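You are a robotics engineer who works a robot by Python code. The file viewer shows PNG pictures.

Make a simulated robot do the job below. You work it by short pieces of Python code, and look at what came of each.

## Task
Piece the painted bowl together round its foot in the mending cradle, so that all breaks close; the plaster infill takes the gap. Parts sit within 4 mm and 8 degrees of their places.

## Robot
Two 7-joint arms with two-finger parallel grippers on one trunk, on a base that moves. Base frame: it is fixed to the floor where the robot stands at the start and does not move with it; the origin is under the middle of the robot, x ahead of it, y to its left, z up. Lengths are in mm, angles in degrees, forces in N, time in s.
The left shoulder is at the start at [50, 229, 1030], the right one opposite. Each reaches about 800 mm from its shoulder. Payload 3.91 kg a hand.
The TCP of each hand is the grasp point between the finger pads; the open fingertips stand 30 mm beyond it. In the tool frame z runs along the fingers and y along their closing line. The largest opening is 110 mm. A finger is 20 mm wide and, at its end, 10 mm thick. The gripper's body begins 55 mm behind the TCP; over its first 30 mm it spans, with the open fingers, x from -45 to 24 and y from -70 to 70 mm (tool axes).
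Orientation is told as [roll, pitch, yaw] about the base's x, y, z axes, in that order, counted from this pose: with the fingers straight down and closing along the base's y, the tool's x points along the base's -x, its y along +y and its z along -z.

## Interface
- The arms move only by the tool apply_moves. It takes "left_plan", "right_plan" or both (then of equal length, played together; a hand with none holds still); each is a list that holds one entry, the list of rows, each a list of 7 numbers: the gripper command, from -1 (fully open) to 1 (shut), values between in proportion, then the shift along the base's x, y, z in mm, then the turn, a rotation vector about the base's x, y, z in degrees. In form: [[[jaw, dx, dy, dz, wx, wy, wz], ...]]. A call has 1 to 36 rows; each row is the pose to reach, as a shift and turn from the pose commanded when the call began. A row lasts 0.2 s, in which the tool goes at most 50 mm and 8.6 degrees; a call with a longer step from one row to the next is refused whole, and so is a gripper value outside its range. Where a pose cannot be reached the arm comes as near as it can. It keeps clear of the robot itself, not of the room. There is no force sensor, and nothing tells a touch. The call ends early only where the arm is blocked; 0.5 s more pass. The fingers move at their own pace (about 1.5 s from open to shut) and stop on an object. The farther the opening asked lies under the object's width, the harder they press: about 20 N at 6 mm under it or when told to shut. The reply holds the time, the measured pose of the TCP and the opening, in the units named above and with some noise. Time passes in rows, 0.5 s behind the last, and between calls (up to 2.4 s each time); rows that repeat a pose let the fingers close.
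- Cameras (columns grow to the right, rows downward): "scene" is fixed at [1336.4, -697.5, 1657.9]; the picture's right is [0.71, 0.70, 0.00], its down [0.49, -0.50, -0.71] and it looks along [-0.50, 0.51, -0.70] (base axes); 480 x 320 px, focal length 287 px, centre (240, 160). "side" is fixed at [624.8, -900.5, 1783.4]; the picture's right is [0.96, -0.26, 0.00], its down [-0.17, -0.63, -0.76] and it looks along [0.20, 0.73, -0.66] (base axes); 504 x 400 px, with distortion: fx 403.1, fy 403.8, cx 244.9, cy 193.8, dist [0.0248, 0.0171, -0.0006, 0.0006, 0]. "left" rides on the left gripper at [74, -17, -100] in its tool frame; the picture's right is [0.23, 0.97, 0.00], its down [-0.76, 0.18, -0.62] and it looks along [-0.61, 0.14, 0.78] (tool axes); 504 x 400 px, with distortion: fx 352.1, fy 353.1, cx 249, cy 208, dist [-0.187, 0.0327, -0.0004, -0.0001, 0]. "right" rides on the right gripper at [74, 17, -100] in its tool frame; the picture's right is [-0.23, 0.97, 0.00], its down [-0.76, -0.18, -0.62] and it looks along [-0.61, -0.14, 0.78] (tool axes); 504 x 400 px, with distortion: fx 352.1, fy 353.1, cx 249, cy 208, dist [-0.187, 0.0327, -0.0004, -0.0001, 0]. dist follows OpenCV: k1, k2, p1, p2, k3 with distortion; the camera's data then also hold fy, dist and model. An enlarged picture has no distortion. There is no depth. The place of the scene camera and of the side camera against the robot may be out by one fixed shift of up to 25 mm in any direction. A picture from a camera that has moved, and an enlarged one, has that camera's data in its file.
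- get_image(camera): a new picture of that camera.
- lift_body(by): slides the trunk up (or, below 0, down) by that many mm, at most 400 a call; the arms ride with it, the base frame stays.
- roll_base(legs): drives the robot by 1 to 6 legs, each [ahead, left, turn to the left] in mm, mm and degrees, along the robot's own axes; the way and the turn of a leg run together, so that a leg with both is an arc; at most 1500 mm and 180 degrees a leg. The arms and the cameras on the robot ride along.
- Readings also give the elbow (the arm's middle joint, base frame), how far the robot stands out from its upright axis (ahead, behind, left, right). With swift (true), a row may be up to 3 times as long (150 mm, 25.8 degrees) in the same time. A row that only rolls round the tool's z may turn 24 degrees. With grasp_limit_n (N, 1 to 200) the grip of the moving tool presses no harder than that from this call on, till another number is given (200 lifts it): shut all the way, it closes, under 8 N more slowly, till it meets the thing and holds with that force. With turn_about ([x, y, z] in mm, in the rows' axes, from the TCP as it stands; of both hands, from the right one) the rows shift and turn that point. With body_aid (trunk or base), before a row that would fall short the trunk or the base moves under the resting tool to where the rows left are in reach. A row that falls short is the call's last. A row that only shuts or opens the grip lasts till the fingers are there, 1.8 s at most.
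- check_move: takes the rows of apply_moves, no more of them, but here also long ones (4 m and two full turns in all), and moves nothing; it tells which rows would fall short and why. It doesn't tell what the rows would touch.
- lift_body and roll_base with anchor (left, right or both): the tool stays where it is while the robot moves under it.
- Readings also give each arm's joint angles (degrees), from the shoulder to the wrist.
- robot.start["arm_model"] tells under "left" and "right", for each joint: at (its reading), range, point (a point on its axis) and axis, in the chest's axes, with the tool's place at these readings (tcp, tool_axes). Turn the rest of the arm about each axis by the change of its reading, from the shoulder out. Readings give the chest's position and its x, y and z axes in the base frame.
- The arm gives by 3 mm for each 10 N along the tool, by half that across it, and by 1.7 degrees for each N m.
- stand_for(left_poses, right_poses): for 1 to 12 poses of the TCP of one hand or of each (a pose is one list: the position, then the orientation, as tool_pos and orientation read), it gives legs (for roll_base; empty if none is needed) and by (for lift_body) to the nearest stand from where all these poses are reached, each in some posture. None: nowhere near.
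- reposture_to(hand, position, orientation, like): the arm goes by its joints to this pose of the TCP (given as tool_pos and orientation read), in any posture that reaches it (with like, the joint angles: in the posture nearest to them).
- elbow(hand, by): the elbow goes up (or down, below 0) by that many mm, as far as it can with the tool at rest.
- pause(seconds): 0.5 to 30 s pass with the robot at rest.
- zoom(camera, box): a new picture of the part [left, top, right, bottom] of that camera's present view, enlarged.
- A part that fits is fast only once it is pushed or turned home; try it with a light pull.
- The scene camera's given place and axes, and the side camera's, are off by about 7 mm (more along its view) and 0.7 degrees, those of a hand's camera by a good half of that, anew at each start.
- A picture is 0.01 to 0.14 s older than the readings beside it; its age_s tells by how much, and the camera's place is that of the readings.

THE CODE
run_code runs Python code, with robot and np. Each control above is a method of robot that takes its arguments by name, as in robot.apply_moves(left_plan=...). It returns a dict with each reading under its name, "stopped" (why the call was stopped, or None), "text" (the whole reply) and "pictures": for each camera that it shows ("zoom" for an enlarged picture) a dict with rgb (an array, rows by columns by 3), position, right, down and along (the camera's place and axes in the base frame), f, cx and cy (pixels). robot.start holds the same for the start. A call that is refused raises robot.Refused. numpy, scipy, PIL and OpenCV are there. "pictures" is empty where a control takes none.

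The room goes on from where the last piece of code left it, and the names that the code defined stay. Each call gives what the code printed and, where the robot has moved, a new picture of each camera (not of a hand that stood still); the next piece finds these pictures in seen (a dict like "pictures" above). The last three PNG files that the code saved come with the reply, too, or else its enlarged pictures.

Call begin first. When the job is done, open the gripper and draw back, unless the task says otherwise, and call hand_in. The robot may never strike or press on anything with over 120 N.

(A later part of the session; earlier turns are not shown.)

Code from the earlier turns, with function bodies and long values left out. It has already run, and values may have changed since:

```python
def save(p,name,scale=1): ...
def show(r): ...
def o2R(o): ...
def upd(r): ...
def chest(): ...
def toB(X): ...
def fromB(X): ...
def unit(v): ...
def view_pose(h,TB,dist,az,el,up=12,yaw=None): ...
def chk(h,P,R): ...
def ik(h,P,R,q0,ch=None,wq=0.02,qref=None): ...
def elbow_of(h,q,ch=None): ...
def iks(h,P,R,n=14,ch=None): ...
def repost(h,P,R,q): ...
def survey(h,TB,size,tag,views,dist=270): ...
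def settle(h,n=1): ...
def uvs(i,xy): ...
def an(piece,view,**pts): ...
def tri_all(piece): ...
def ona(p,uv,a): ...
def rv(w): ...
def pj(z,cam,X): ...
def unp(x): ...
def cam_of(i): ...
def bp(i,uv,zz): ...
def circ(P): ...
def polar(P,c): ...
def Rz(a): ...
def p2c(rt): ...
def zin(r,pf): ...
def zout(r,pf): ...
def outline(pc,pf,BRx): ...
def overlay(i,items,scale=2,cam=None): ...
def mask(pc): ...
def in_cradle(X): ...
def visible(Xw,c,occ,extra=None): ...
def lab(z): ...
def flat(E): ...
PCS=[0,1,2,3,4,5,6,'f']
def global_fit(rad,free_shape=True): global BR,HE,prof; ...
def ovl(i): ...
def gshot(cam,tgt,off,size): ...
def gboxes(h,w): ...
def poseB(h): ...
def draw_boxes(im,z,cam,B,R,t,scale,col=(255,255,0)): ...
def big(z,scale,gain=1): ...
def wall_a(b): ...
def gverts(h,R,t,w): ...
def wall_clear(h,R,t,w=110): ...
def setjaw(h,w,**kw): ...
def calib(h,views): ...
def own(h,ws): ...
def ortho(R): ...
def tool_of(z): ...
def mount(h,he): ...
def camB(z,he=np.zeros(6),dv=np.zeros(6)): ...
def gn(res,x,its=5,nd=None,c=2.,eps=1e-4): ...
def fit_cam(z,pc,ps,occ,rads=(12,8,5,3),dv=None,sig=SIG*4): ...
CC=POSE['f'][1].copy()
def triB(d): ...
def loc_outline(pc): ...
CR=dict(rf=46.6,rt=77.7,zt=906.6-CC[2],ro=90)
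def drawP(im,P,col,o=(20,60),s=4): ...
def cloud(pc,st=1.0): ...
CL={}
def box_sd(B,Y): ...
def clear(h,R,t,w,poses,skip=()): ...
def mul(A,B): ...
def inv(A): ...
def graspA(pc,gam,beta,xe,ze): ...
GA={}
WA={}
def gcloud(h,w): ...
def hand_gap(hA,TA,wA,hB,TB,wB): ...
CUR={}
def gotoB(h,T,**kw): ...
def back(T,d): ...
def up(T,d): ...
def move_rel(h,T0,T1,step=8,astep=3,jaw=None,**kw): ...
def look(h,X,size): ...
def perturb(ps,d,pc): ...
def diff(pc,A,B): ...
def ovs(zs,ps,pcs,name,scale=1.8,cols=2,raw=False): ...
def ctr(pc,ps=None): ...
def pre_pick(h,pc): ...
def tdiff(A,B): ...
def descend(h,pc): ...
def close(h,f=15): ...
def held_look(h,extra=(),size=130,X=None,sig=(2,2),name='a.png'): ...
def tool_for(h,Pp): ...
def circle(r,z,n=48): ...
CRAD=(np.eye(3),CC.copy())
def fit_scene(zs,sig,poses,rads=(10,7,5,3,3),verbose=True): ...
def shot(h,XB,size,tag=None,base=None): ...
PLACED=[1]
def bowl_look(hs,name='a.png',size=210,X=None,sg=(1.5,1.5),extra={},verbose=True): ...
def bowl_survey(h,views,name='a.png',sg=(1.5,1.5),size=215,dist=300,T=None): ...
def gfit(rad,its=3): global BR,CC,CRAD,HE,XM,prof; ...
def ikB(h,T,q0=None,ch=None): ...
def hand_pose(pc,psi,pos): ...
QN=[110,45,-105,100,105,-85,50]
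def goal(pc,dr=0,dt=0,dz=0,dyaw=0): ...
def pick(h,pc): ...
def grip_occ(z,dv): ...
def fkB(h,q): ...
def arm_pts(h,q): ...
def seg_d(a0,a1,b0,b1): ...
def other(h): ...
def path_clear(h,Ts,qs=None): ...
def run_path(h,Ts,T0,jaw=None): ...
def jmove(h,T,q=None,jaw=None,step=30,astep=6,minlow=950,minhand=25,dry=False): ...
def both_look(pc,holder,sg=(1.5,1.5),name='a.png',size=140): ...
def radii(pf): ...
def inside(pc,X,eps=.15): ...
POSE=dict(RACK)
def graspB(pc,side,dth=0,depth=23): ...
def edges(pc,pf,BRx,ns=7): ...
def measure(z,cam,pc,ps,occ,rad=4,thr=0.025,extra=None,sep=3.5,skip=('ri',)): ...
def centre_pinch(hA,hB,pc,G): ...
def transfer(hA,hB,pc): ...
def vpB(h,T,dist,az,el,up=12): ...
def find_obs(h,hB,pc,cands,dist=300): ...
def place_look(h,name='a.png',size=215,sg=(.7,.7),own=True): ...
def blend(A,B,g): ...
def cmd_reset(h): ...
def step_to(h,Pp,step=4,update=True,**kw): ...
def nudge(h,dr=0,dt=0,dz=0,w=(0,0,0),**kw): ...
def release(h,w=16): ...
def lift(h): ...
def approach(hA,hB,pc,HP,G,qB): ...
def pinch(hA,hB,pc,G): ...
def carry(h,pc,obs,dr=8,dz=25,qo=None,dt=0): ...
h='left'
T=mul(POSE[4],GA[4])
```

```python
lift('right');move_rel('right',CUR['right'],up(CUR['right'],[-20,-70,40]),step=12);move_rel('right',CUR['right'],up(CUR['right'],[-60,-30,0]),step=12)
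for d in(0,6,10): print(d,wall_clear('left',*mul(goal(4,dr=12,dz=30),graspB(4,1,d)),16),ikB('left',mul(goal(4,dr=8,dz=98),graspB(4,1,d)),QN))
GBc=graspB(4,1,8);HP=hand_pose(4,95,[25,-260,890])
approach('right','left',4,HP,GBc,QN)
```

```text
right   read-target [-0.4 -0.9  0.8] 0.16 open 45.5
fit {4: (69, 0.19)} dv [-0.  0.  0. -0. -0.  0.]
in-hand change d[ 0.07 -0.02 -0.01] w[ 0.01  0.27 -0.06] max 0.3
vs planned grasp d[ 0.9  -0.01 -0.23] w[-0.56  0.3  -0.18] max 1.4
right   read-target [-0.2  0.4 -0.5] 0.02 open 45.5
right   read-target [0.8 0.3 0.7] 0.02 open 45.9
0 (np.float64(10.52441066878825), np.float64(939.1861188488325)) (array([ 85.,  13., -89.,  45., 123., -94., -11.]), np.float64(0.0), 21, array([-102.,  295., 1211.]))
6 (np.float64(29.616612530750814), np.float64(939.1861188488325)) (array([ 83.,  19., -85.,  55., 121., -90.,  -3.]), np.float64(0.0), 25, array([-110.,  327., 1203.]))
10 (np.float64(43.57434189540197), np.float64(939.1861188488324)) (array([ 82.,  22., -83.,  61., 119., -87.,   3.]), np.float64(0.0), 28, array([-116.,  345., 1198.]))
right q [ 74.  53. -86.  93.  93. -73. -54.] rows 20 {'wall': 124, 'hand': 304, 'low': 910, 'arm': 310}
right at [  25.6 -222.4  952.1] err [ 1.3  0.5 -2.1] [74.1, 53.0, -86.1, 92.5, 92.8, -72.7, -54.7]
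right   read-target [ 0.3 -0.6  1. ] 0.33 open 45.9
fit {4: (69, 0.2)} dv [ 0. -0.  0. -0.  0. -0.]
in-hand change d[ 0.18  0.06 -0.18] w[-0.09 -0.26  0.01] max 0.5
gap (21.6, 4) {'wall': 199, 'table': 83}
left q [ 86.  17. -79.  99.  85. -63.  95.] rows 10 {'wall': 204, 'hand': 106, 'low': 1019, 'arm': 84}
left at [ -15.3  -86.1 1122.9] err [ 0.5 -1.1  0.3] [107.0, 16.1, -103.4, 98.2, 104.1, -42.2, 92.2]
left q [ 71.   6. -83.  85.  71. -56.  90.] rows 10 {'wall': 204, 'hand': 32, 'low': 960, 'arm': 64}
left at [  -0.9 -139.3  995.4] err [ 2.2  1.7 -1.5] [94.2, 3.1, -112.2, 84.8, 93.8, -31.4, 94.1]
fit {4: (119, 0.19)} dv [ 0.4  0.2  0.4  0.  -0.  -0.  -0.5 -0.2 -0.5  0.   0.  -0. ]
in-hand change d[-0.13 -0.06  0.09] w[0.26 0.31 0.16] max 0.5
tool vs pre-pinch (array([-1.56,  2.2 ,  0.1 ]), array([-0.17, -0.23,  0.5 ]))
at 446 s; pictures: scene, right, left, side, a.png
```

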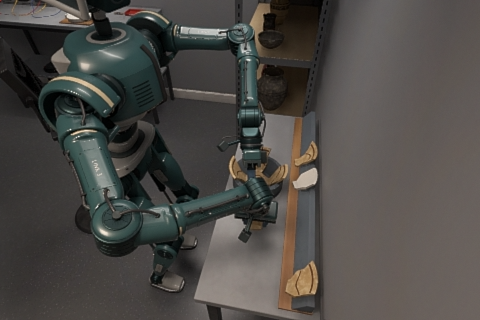

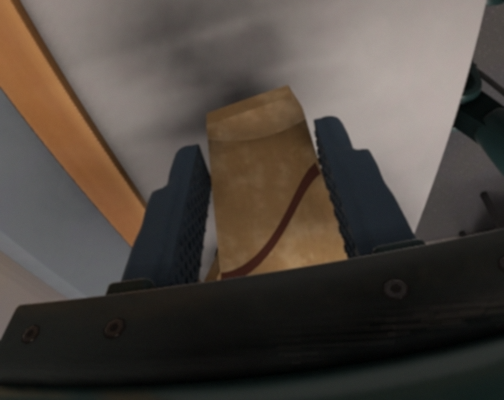

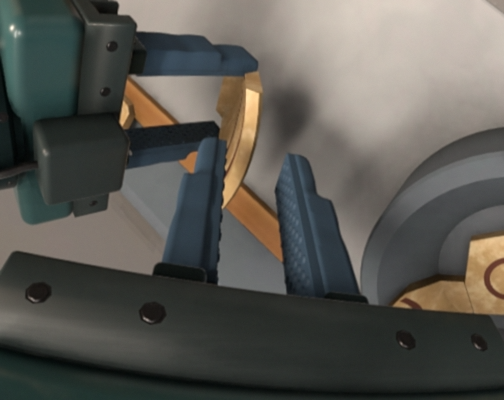

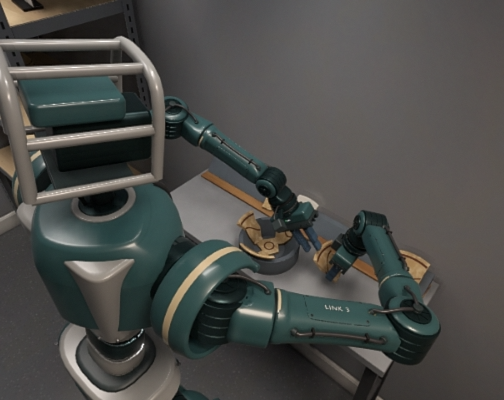

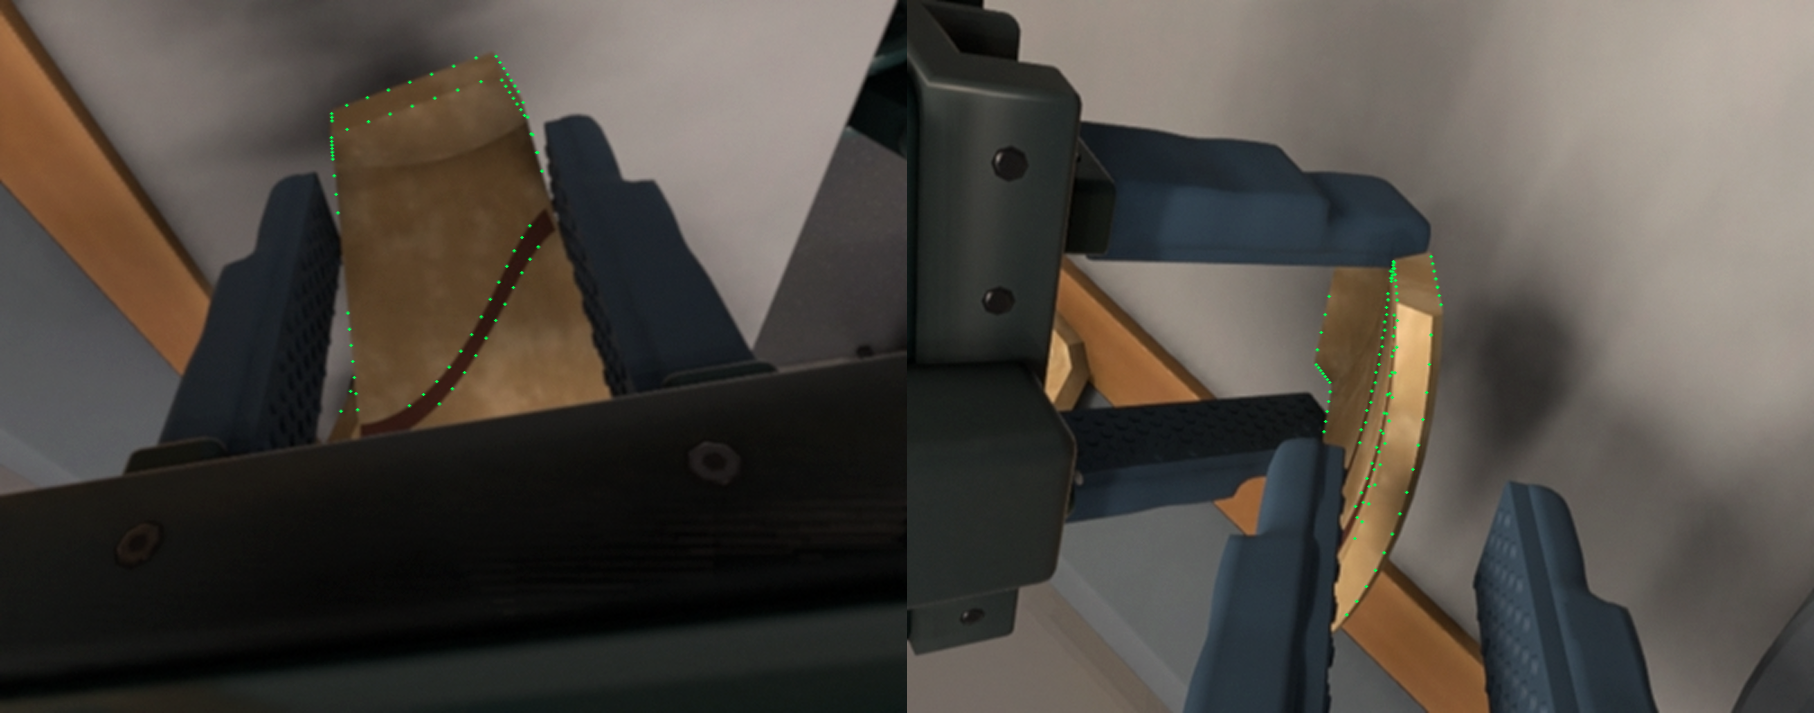

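```python
pinch('right','left',4,GBc)
from scipy.spatial import cKDTree
KD={pc:cKDTree(CL[pc]) for pc in PCS}
def piece_gap(pc,Pp):
    X=CL[pc]@Pp[0].T+Pp[1];o={}
    for p in PLACED+['f']:
        Y=(X-POSE[p][1])@POSE[p][0];d=KD[p].query(Y,distance_upper_bound=12)[0]
        if np.isfinite(d.min()):
            ins=inside(p,Y,0);o[p]=round(float(-d[ins].max() if ins.any() else d.min()),1)
    Y=X-CC;r=np.hypot(Y[:,0],Y[:,1]);m=r<90;o['c']=round(float((Y[m,2]-np.clip((r[m]-CR['rf'])*CR['zt']/(CR['rt']-CR['rf']),0,CR['zt'])).min()),1)
    return o
for dr,dz in((14,50),(14,36),(14,28),(14,22),(11,17),(8,13),(5,8.5),(2.5,5),(1,2),(0,0)):
    print(dr,dz,[piece_gap(4,goal(4,dr=dr,dz=dz,dt=-.06*dr+t)) for t in(0,)])
```

```text
left   read-target [-0.4 -1.2  0.4] 0.35 open 24.0
fit {4: (98, 0.19)} dv [ 0.1 -0.2  0.2 -0.   0.  -0.  -0.1  0.5 -0.5  0.   0.   0. ]
in-hand change d[ 0.02  0.07 -0.02] w[-0.12 -0.03 -0.03] max 0.2
tool vs pinch (array([ 0.19, -0.25, -1.39]), array([-0.21,  0.24,  0.13]))
opening 7.7 None
right   read-target [-0.5  0.   0.7] 0.07 open 60.0
fit {4: (201, 0.17)} dv [-0.4 -0.2 -0.  -0.   0.  -0.   0.6  0.1 -0.   0.  -0.   0. ]
in-hand change d[0.44 0.48 0.12] w[ 0.24 -0.   -0.43] max 1.1
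vs planned pinch d[-0.24 -0.03 -0.98] w[ 0.11  0.19 -0.18] max 1.2 7.7
14 50 [{'c': 32.0}]
14 36 [{1: 4.8, 5: 5.2, 'c': 18.0}]
14 28 [{1: 2.5, 5: 2.0, 'c': 10.0}]
14 22 [{1: 2.5, 5: 2.0, 'c': 4.0}]
11 17 [{1: 2.0, 5: 1.4, 'c': 2.9}]
8 13 [{1: 1.7, 5: 0.9, 'f': 9.1, 'c': 2.8}]
5 8.5 [{1: 1.2, 5: 0.5, 'f': 4.6, 'c': 2.3}]
2.5 5 [{1: 0.8, 5: 0.1, 'f': 2.1, 'c': 2.0}]
1 2 [{1: 0.6, 5: -0.7, 'f': 0.7, 'c': 1.0}]
0 0 [{1: 0.1, 5: -0.6, 'f': -3.9, 'c': 0.0}]
at 453 s; pictures: scene, right, left, side, a.png
```

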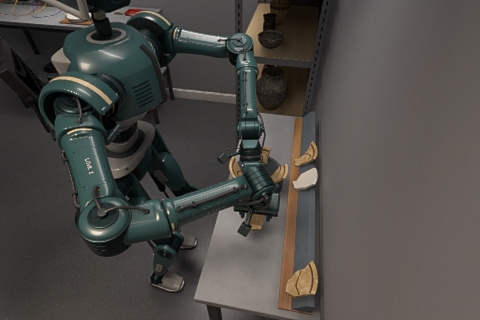

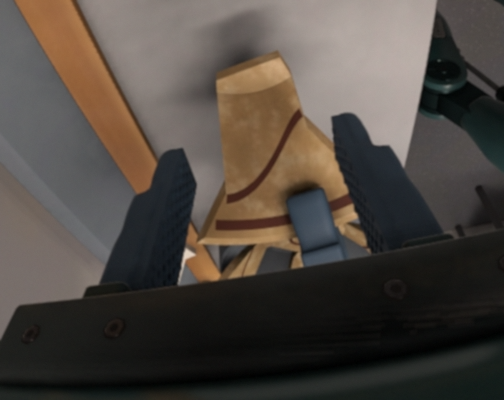

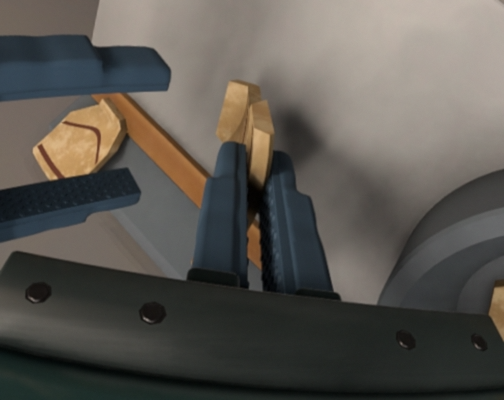

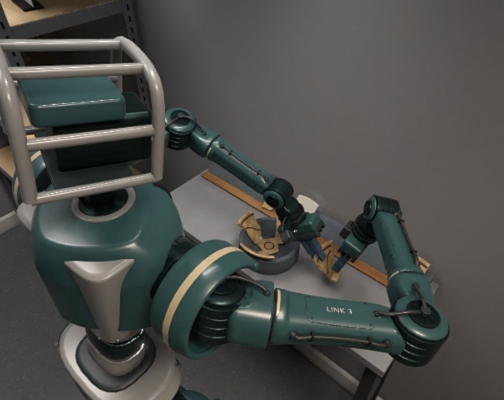

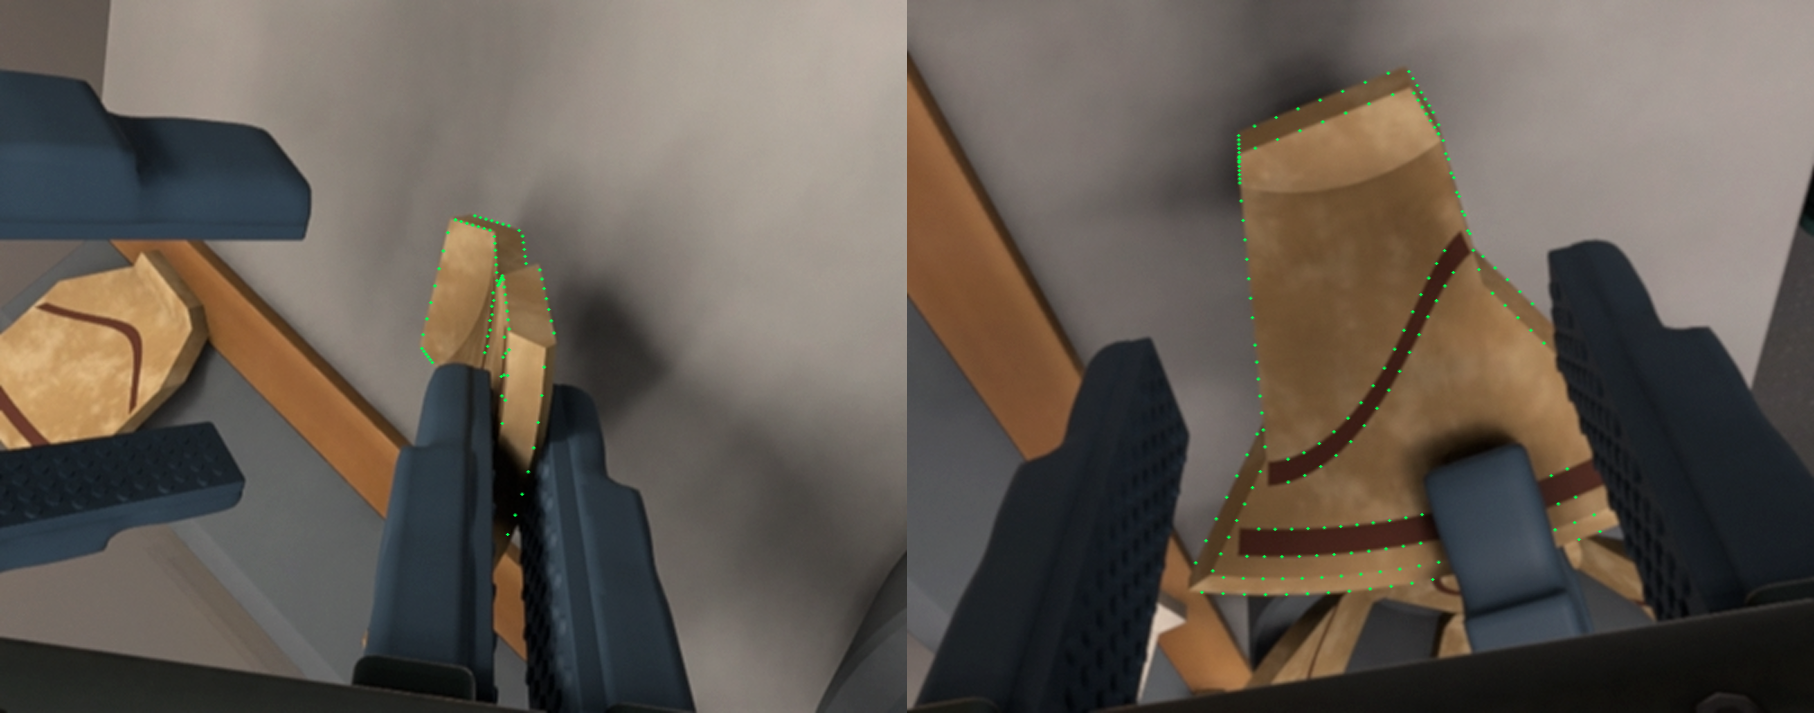

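```python
zs=carry('left',4,(50,60),dr=14,dz=45,dt=-1);h='left'
zs=step_to(h,goal(4,dr=14,dz=34,dt=-1),name=None);print(piece_gap(4,POSE[4]))
zs=step_to(h,goal(4,dr=13,dz=21,dt=-1));print(piece_gap(4,POSE[4]))
```

```text
right   read-target [ 2.1  0.5 -0.6] 0.07 open 109.9
left   read-target [-0.2 -0.4  0.8] 0.18 open 7.7
left q [ 82.  20. -84.  56. 119. -89.  -1.] rows 16 {'wall': 35, 'hand': 53, 'low': 954, 'arm': 116}
left at [  75.5   82.5 1043.4] err [0.1 0.5 0.4] [84.8, 19.9, -90.0, 55.5, 124.4, -86.9, -2.9]
right q [105.  31. -98. 103. 106. -81.  17.] rows 8 {'wall': 145, 'hand': 124, 'low': 1011, 'arm': 184}
right at [ -28.5  -60.1 1109.5] err [ 0.4 -2.7  0.7] [94.3, 31.6, -85.5, 103.2, 98.8, -90.1, 19.1]
right q [ 99.  31. -98. 104. 100. -79.  18.] rows 4 {'wall': 196, 'hand': 113, 'low': 1032, 'arm': 170}
right at [ -30.3  -54.6 1070.2] err [-1.4  2.9  1.4] [90.2, 31.4, -87.7, 104.2, 94.3, -86.6, 19.7]
left   read-target [ 0.4 -1.6 -1.3] 0.31 open 7.7
fit {'c': (136, 0.11), 'f': (180, 0.15), 4: (136, 0.14), 1: (270, 0.1), 0: (187, 0.15), 5: (205, 0.11)} dv [-0.1  0.3  0.6 -0.  -0.  -0.   0.3 -0.3  0.1  0.   0.   0. ]
   in-hand change d[-0.03 -0.09 -0.03] w[ 0.04 -0.09 -0.02] max 0.2
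   f d[0.27 0.   0.11] w[-0.01  0.01  1.46] max 1.1
   4 d[14.11 -2.24 43.64] w[ 0.15  0.08 -0.09] max 46.0
   1 d[-0.06 -0.55 -0.06] w[-0.73  1.06  0.82] max 1.9
   0 d[-0.02  0.45 -0.18] w[0.06 0.7  0.36] max 0.9
   5 d[ 0.06 -0.57 -0.14] w[-0.28  0.52  0.21] max 1.0
left   read-target [-1.2 -2.1  0.3] 0.41 open 7.7
fit {'c': (132, 0.11), 'f': (182, 0.16), 4: (148, 0.12), 1: (284, 0.1), 0: (188, 0.17), 5: (202, 0.13)} dv [-0.   0.2  0.6  0.  -0.  -0.   1.   0.5  0.1  0.  -0.   0. ]
   in-hand change d[-0.01  0.   -0.05] w[ 0.03  0.03 -0.01] max 0.1
   f d[ 0.26 -0.01  0.11] w[-0.01  0.01  1.51] max 1.2
   4 d[13.14 -1.63 34.49] w[ 0.22  0.12 -0.06] max 37.1
   1 d[-0.03 -0.52 -0.09] w[-0.76  1.08  0.81] max 1.9
   0 d[-0.08  0.45 -0.25] w[0.13 0.83 0.36] max 1.0
   5 d[ 0.04 -0.55 -0.11] w[-0.25  0.51  0.24] max 1.0
{1: 4.0, 5: 5.3, 'c': 17.5}
left   read-target [-1.2 -1.7  0.2] 0.32 open 7.7
fit {'c': (126, 0.1), 'f': (185, 0.17), 4: (166, 0.13), 1: (302, 0.11), 0: (190, 0.17), 5: (203, 0.13)} dv [-0.   0.2  0.5  0.  -0.  -0.   0.5 -0.  -0.   0.1 -0.   0. ]
   in-hand change d[-0.02 -0.02  0.04] w[-0.02  0.01  0.03] max 0.1
   f d[0.25 0.   0.11] w[-0.01  0.02  1.48] max 1.1
   4 d[12.66 -0.78 21.28] w[-0.07 -0.25 -0.08] max 24.8
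   1 d[-0.04 -0.52 -0.13] w[-0.77  1.11  0.8 ] max 1.9
   0 d[-0.11  0.45 -0.31] w[0.15 0.85 0.35] max 1.1
   5 d[ 0.08 -0.59 -0.22] w[-0.19  0.55  0.27] max 0.9
{1: 2.3, 5: 1.8, 'c': 4.7}
at 469 s; pictures: scene, right, left, side, a.png
```

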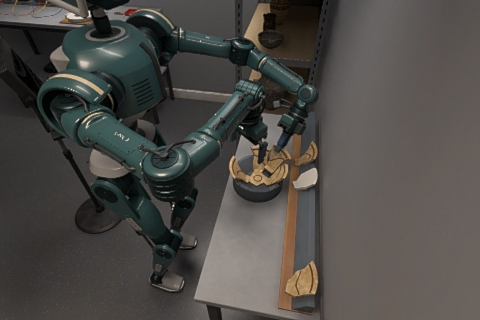

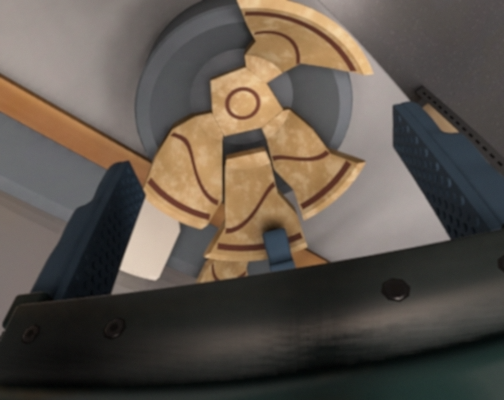

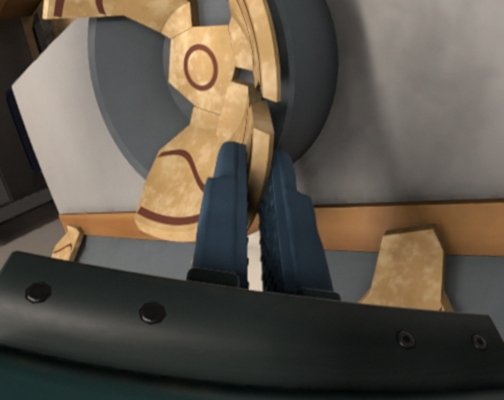

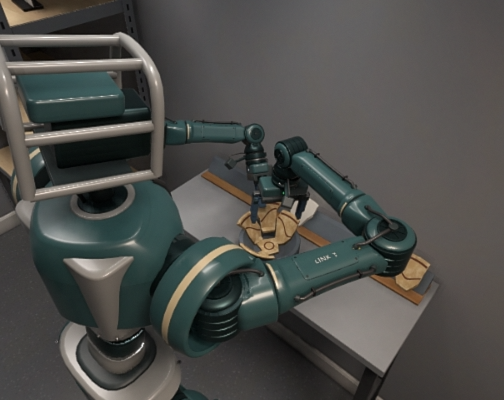

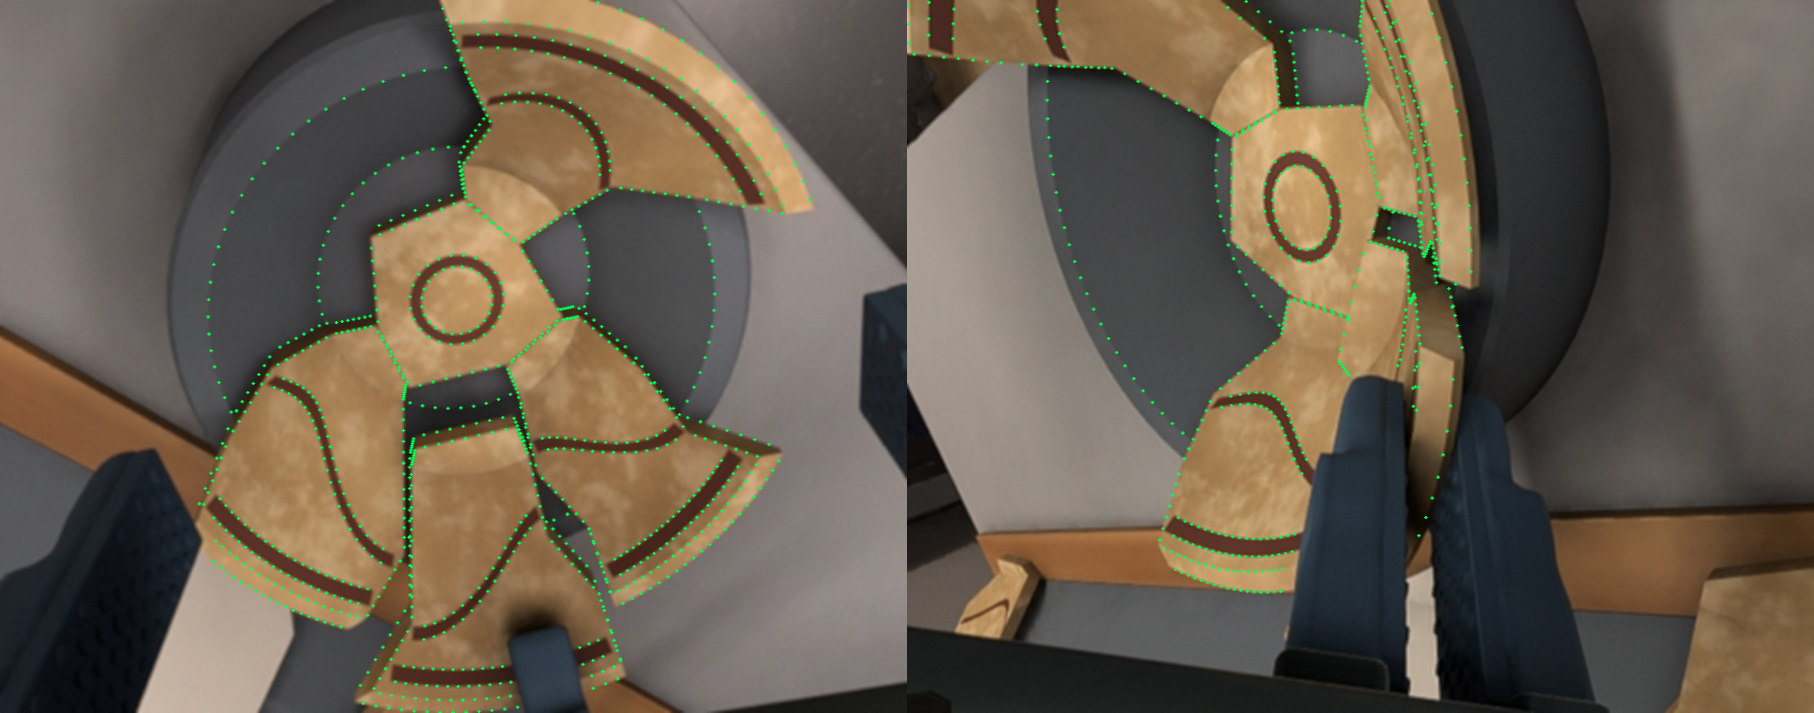

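```python
zs=step_to(h,goal(4,dr=7,dz=11.5,dt=-.7),name=None);print(piece_gap(4,POSE[4]))
zs=step_to(h,goal(4,dr=3,dz=5.5,dt=-.5),name=None);print(piece_gap(4,POSE[4]))
zs=step_to(h,goal(4,dr=.6,dz=1.5,dt=-.4),step=2)
```

```text
left   read-target [-1.   0.   0.2] 0.24 open 7.7
fit {'c': (115, 0.08), 'f': (183, 0.16), 4: (169, 0.12), 1: (305, 0.11), 0: (201, 0.16), 5: (202, 0.12)} dv [-0.1  0.2  0.5  0.   0.  -0.   0.5 -0.3  0.7 -0.  -0.   0.1]
   in-hand change d[-0.02 -0.03  0.03] w[-0.05  0.   -0.16] max 0.2
   f d[0.25 0.06 0.11] w[-0.01  0.02  1.51] max 1.1
   4 d[ 7.2  -1.26 11.8 ] w[-0.13 -0.22 -0.24] max 13.9
   1 d[-0.01 -0.52 -0.23] w[-0.76  1.2   0.71] max 1.8
   0 d[-0.09  0.43 -0.31] w[0.09 0.83 0.37] max 1.0
   5 d[ 0.14 -0.61 -0.24] w[-0.16  0.54  0.29] max 0.9
{1: 0.8, 5: 1.7, 'f': 7.8, 'c': 2.3}
left   read-target [0.1 0.4 0.6] 0.37 open 7.7
fit {'c': (111, 0.1), 'f': (184, 0.16), 4: (153, 0.14), 1: (308, 0.11), 0: (204, 0.18), 5: (212, 0.14)} dv [-0.   0.2  0.6  0.  -0.  -0.  -0.8  0.3 -0.3  0.   0.  -0. ]
   in-hand change d[ 0.01  0.07 -0.07] w[0.11 0.   0.1 ] max 0.2
   f d[0.33 0.04 0.1 ] w[-0.01  0.02  1.48] max 1.2
   4 d[2.95 0.03 5.83] w[-0.   -0.28 -0.15] max 6.6
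   1 d[ 0.01 -0.55 -0.09] w[-0.71  1.16  0.75] max 1.9
   0 d[-0.13  0.46 -0.24] w[0.06 0.8  0.38] max 1.0
   5 d[ 0.1  -0.65 -0.16] w[-0.21  0.51  0.26] max 1.0
{1: 1.2, 5: -0.7, 'f': 2.7, 'c': 2.0}
left   read-target [ 0.8  0.5 -0. ] 0.25 open 7.7
fit {'c': (112, 0.11), 'f': (187, 0.17), 4: (140, 0.19), 1: (309, 0.12), 0: (210, 0.17), 5: (203, 0.14)} dv [-0.1  0.1  0.9  0.  -0.   0.   0.   0.1 -0.1  0.  -0.  -0. ]
   in-hand change d[ 0.17 -0.13 -0.24] w[ 0.19 -0.01  0.48] max 0.7
   f d[0.35 0.04 0.1 ] w[-0.02  0.02  1.47] max 1.2
   4 d[ 1.02 -0.51  1.05] w[ 0.24 -0.26  0.34] max 1.6
   1 d[ 0.23 -0.58 -0.18] w[-0.87  1.16  0.54] max 1.8
   0 d[-0.11  0.48 -0.24] w[0.05 0.86 0.45] max 1.1
   5 d[ 0.33 -0.5  -0.12] w[-0.05  0.4   0.41] max 0.9
at 473 s; pictures: scene, left, side, a.png
```

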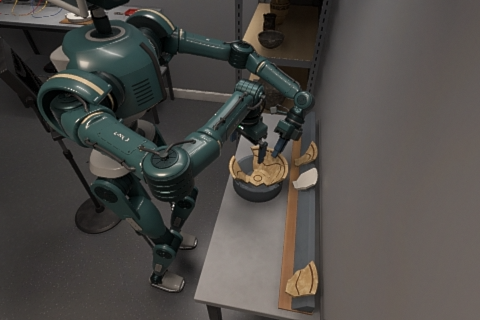

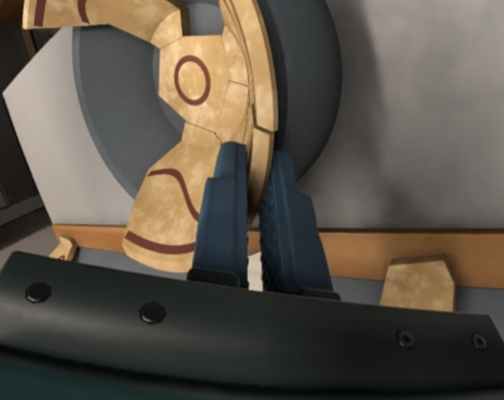

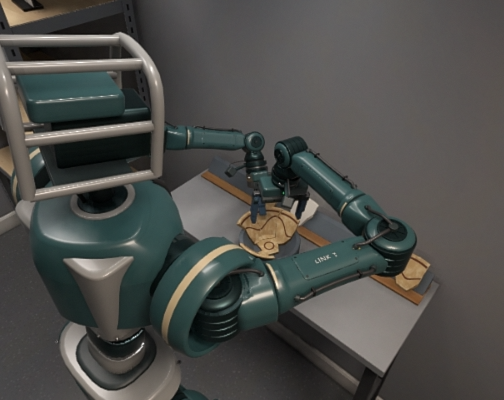

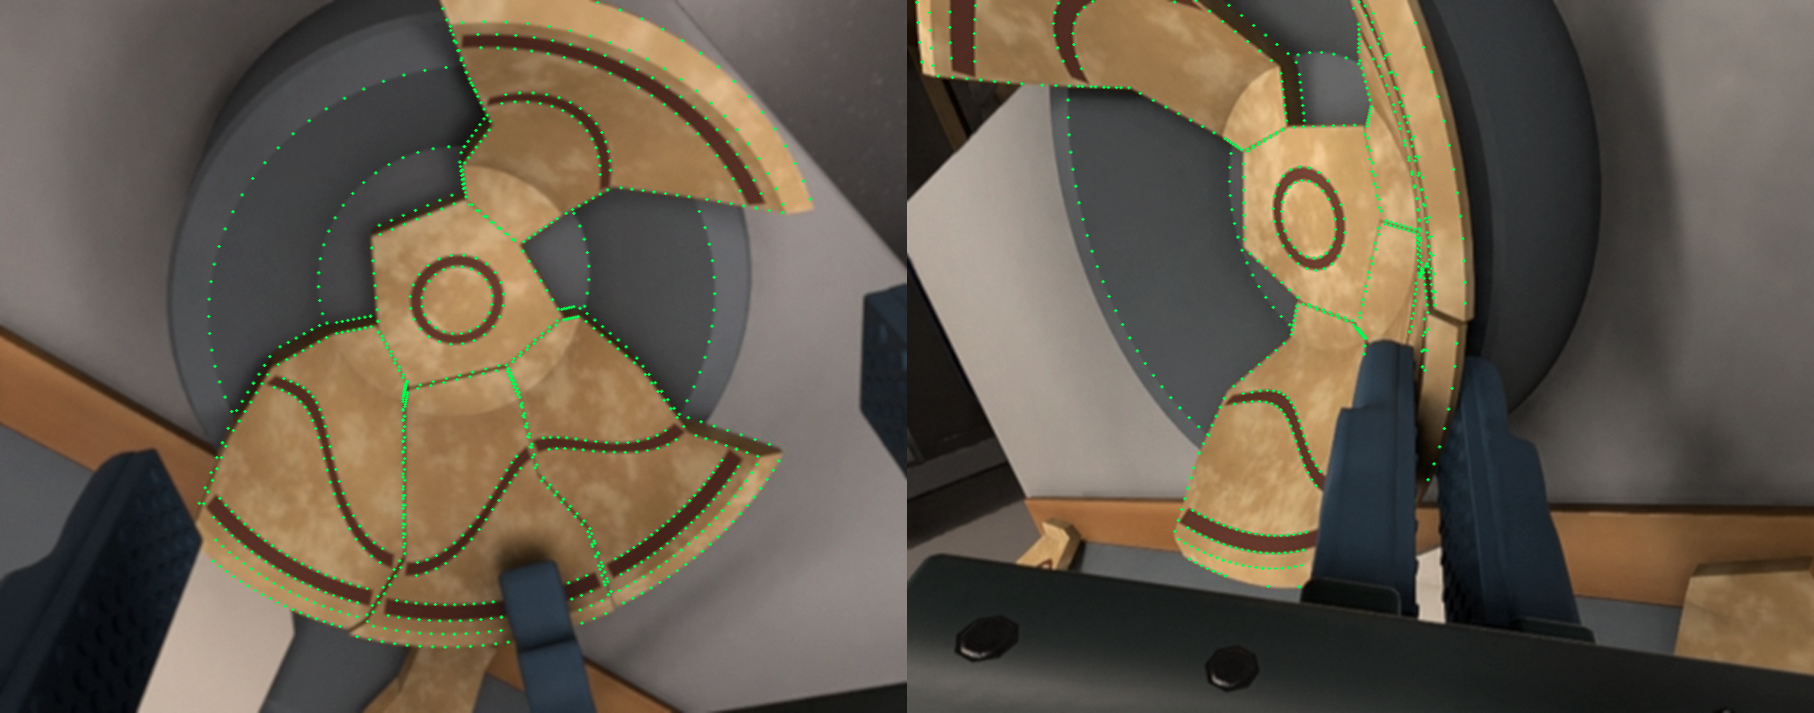

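```python
zs=nudge(h,-0.9,0,-1.0,name=None);zs=release('left')
z=look('right',CC+Rz(45)@[40,0,35],150);save(z,'b.png',2)
```

```text
left   read-target [ 0.2 -0.6  1.4] 0.18 open 7.7
fit {'c': (111, 0.13), 'f': (187, 0.16), 4: (128, 0.16), 1: (304, 0.12), 0: (214, 0.16), 5: (187, 0.13)} dv [-0.1  0.1  0.8  0.  -0.  -0.   0.6  0.3 -0.1  0.  -0.   0. ]
   in-hand change d[-0.06 -0.02 -0.09] w[-0.05  0.01 -0.05] max 0.1
   f d[ 0.27 -0.05  0.1 ] w[-0.02  0.02  1.27] max 1.0
   4 d[ 0.23 -0.17  0.28] w[ 0.14 -0.27  0.35] max 0.6
   1 d[ 0.23 -0.77 -0.17] w[-0.95  1.07  0.3 ] max 1.8
   0 d[-0.06  0.47 -0.19] w[-0.03  0.74  0.47] max 1.0
   5 d[ 0.22 -0.42 -0.11] w[-0.04  0.49  0.36] max 0.8
left   read-target [-0.1 -0.1 -0.2] 0.49 open 15.9
fit {'c': (111, 0.13), 'f': (185, 0.16), 1: (297, 0.11), 0: (224, 0.16), 5: (199, 0.16), 4: (159, 0.2)} dv [-0.1  0.1  0.8  0.  -0.  -0.   0.6 -0.2 -0.2  0.  -0.   0.1]
   f d[ 0.22 -0.04  0.09] w[-0.02  0.02  1.38] max 1.1
   1 d[ 0.15 -0.71 -0.1 ] w[-0.94  1.05  0.41] max 1.9
   0 d[-0.04  0.43 -0.27] w[0.   0.77 0.45] max 1.1
   5 d[ 0.44 -0.24 -0.24] w[0.27 0.27 0.36] max 1.0
   4 d[ 0.77 -0.07 -0.2 ] w[-0.61 -0.11 -0.11] max 1.1
at 477 s; pictures: scene, left, side, a.png, b.png
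```

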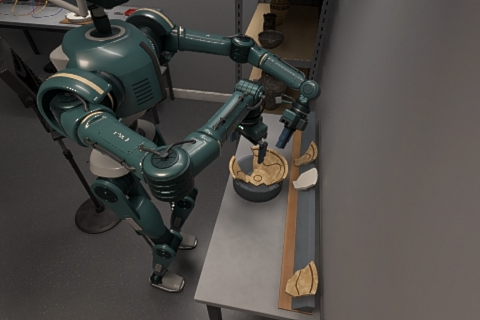

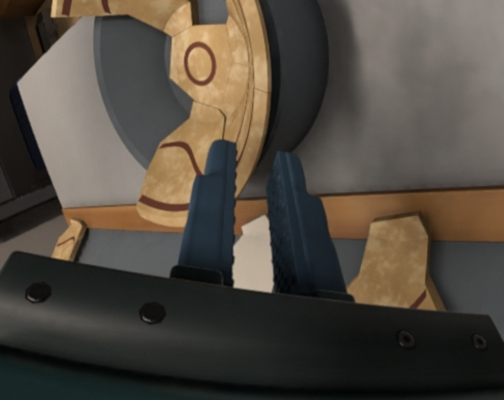

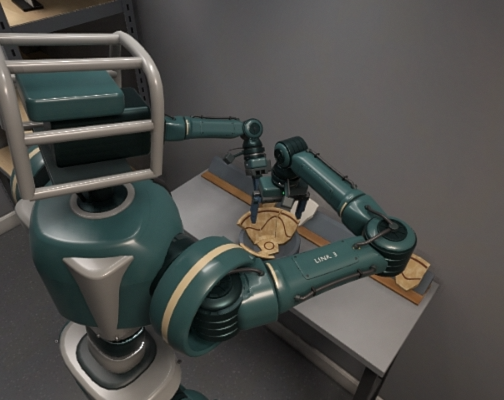

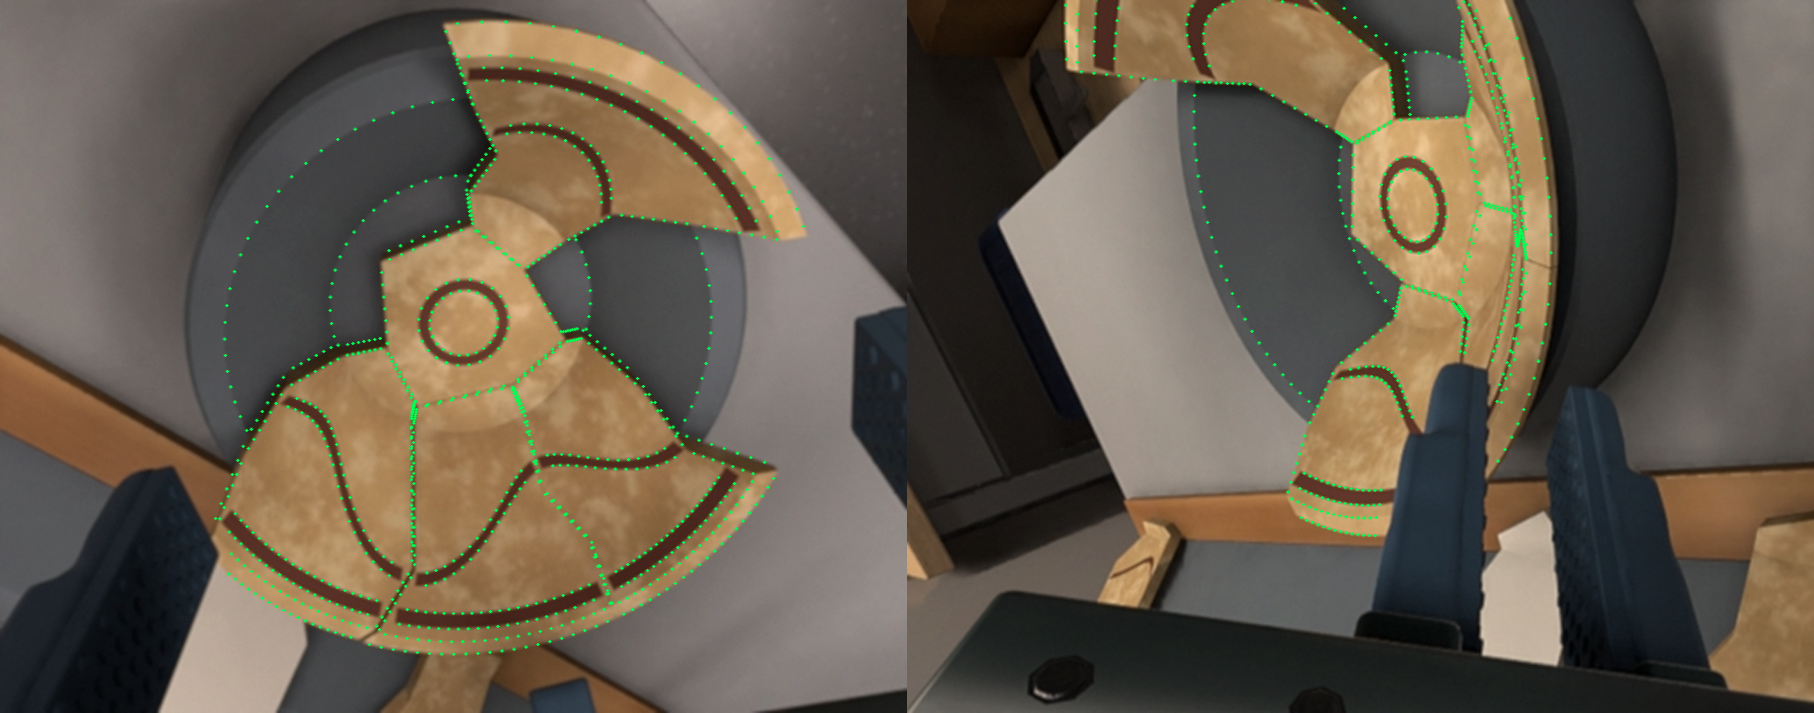

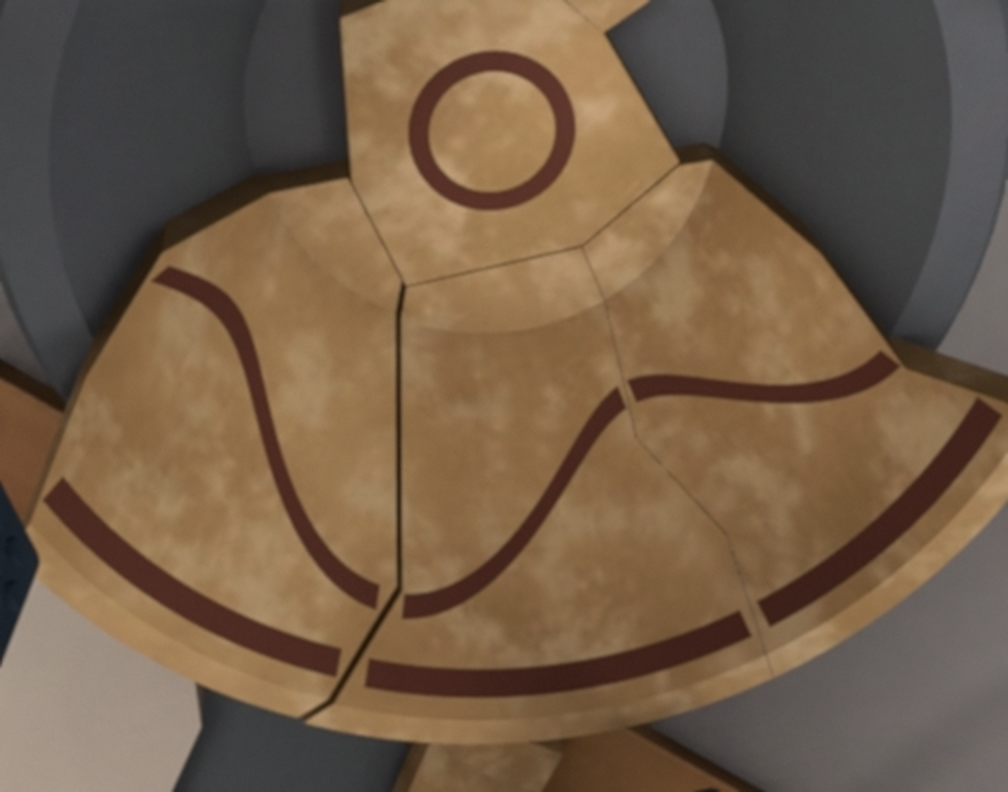

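```python
move_rel('left',CUR['left'],up(CUR['left'],[-50,50,50]),step=20)
jmove('right',(o2R([0,0,0]),np.array([-30,-280,1100.])),QN,jaw=-1)
jmove('left',(o2R([0,0,0]),np.array([-10,180,1100.])),QN)
r=upd(robot.roll_base(legs=[[0,-280,0]]));show(r)
T=mul(POSE[6],GA[6]);print(toB(chest()[0]),ikB('left',T,QN),ikB('right',mul(CRAD,graspB(6,-1)),QN),ikB('right',mul(CRAD,graspB(6,1)),QN))
for b in(-150,-190):
    HP=hand_pose(6,265,[25,b,895]);print(ikB('left',mul(HP,GA[6]),QN),ikB('right',mul(HP,graspB(6,-1)),QN),clear('left',*mul(HP,GA[6]),80,POSE,skip=('c',6)))
```

```text
left   read-target [-0.7 -0.4  0.6] 0.04 open 15.9
right q [ 109.   63. -105.  110.   99.  -89.   46.] rows 10 {'wall': 201, 'hand': 154, 'low': 1038, 'arm': 223}
right at [ -30.8 -281.2 1097.9] err [-0.8 -1.2 -2.1] [95.0, 64.0, -87.6, 109.4, 94.4, -95.5, 46.3]
left q [ 108.   41. -104.  104.  102.  -85.   61.] rows 10 {'wall': 91, 'hand': 316, 'low': 1000, 'arm': 353}
left at [  -8.8  178.8 1099.9] err [ 1.2 -1.2 -0.1] [107.6, 40.6, -104.4, 104.4, 101.9, -84.2, 61.8]
{'stopped': None, 'clock': 486.7, 'left_tool_pos': [947.6, -244.3, 1100.2], 'left_orientation': [0.1, -0.2, 33.9], 'left_opening': 15.9, 'left_joint angles': [107.6, 40.6, -104.3, 104.4, 102.0, -84.2, 61.6], 'left_elbow': [675.5, -122.1, 1316.7], 'right_tool_pos': [1185.0, -639.4, 1097.2], 'right_orientation': [0.3, -0.2, 33.3], 'right_opening': 109.9, 'right_joint angles': [94.6, 64.0, -87.8, 109.6, 94.1, -95.0, 46.3], 'right_elbow': [1109.9, -928.4, 1256.0], 'trunk travel left (down, up)': [-465.0, 38.0], 'robot x, y, heading': [666.1, -626.5, 33.8], 'stands out': [494.0, 295.0, 481.0, 563.0], 'chest position': [664.9, -628.9, 1244.8], 'chest axes': [[0.831, 0.5563, 0.0], [-0.5563, 0.831, 0.0011], [0.0006, -0.0009, 1.0]]}
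[-458.34 -260.56 1244.8 ] (array([ 71., -19., -88.,  32.,  49., -64.,  61.]), np.float64(0.1), 4, array([-137., -150., 1150.])) (array([ 56.,   6., -79.,  90.,  49., -59., 102.]), np.float64(0.0), 29, array([-149., -502., 1075.])) (array([ 60.,   6., -83.,  90.,  51., -56., -75.]), np.float64(0.0), 29, array([-140., -505., 1090.]))
(array([ 66.,  34., -79.,  91.,  89., -67., -44.]), np.float64(0.0), 48, array([-162.,  127., 1141.])) (array([ 67.,  29., -81.,  93.,  87., -54.,  62.]), np.float64(0.0), 51, array([-149., -623., 1139.])) {'wall': 147, 'table': 74}
(array([ 67.,  29., -80.,  89.,  88., -66., -40.]), np.float64(0.0), 49, array([-147.,   99., 1139.])) (array([ 61.,  34., -73.,  95.,  86., -59.,  57.]), np.float64(0.0), 49, array([-172., -649., 1122.])) {'wall': 147, 'table': 74}
at 487 s; pictures: scene, right, left, side
```

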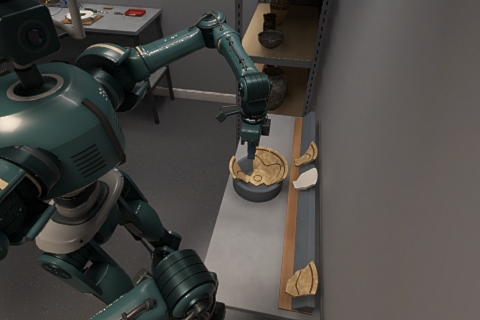

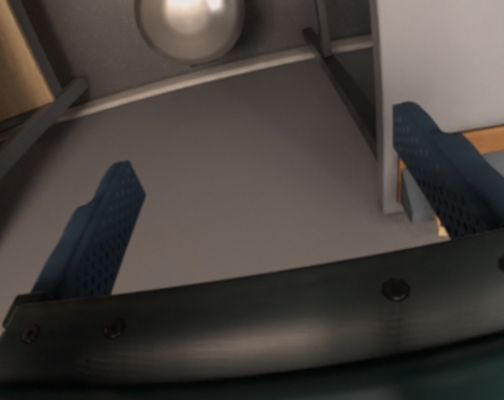

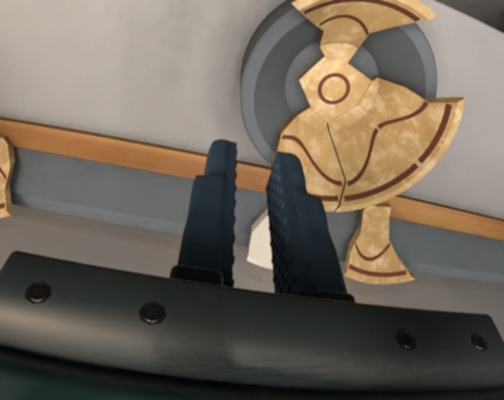

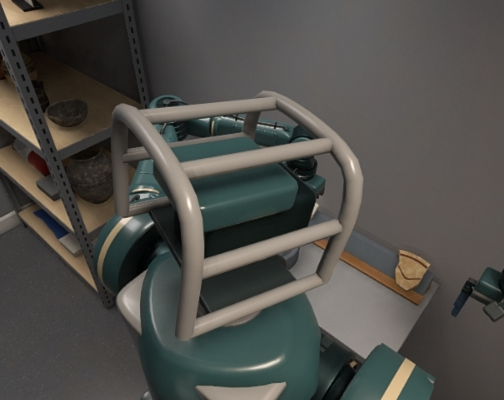

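```python
r=upd(robot.roll_base(legs=[[0,-70,0]]));print(r['stopped'],toB(chest()[0]))
T=mul(POSE[6],GA[6]);print(ikB('left',T,QN),ikB('right',mul(CRAD,graspB(6,-1)),QN))
jmove('left',vpB('left',CC+[0,0,35],310,20,62));settle('left');zs=bowl_look(['left'],name='b.png',sg=(.3,.3))
jmove('left',up(back(T,130),[-25,20,40]))
pick('left',6)
```

```text
None [-458.2  -329.56 1244.  ]
(array([ 69.,  -2., -86.,  54.,  46., -68.,  65.]), np.float64(0.0), 21, array([-118., -131., 1137.])) (array([ 62.,  -6., -86.,  76.,  52., -54., 106.]), np.float64(0.0), 17, array([-136., -505., 1104.]))
left q [ 99.  72. -96. 118.  94. -85.  63.] rows 6 {'wall': 212, 'hand': 345, 'low': 1044, 'arm': 379}
left at [ -58.9  -26.8 1076.7] err [0.5 2.5 0.4] [107.6, 72.0, -106.6, 118.0, 95.5, -81.8, 62.1]
fit {'c': (65, 0.11), 'f': (88, 0.13), 1: (84, 0.07), 0: (152, 0.13), 5: (122, 0.12), 4: (58, 0.17)} dv [-0.5  0.2  0.1  0.   0.   0. ]
   f d[ 0.26 -0.12  0.09] w[-0.02  0.02  1.16] max 1.0
   1 d[ 0.05 -0.66 -0.12] w[-0.83  1.16  0.43] max 1.8
   0 d[-0.08  0.41 -0.29] w[0.03 0.77 0.34] max 1.0
   5 d[ 0.29 -0.32 -0.33] w[0.19 0.32 0.36] max 1.0
   4 d[ 0.74  0.12 -0.38] w[-0.51 -0.21 -0.19] max 1.2
left q [ 97.  11. -99.  91.  69. -78.  85.] rows 12 {'wall': 153, 'hand': 140, 'low': 1041, 'arm': 170}
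left at [  61.4 -348.4 1072.4] err [-0.1 -0.   0.1] [101.9, 9.7, -105.3, 90.9, 73.7, -73.7, 87.1]
fit {6: (188, 0.18)} dv [-0.  -0.3 -0.7  0.   0.   0. ]
d[0.   0.03 0.06] w[-0.07 -0.07 -0.12] max 0.2
left   read-target [ 0.3 -2.3 -0.1] 0.38 open 79.0
fit {6: (190, 0.18)} dv [ 0.3 -0.4 -0.2  0.   0.   0. ]
tool err (array([-0.32, -1.5 ,  0.24]), array([ 0.07,  0.38, -0.05]))
opening 67.2 None
fit {6: (174, 0.16)} dv [ 0.1  0.1  0.   0.  -0.   0. ]
moved d[-0.65 -0.96 -0.16] w[ 0.27  0.37 -1.04] max 2.0
at 502 s; pictures: scene, right, left, side, b.png, a.png
```

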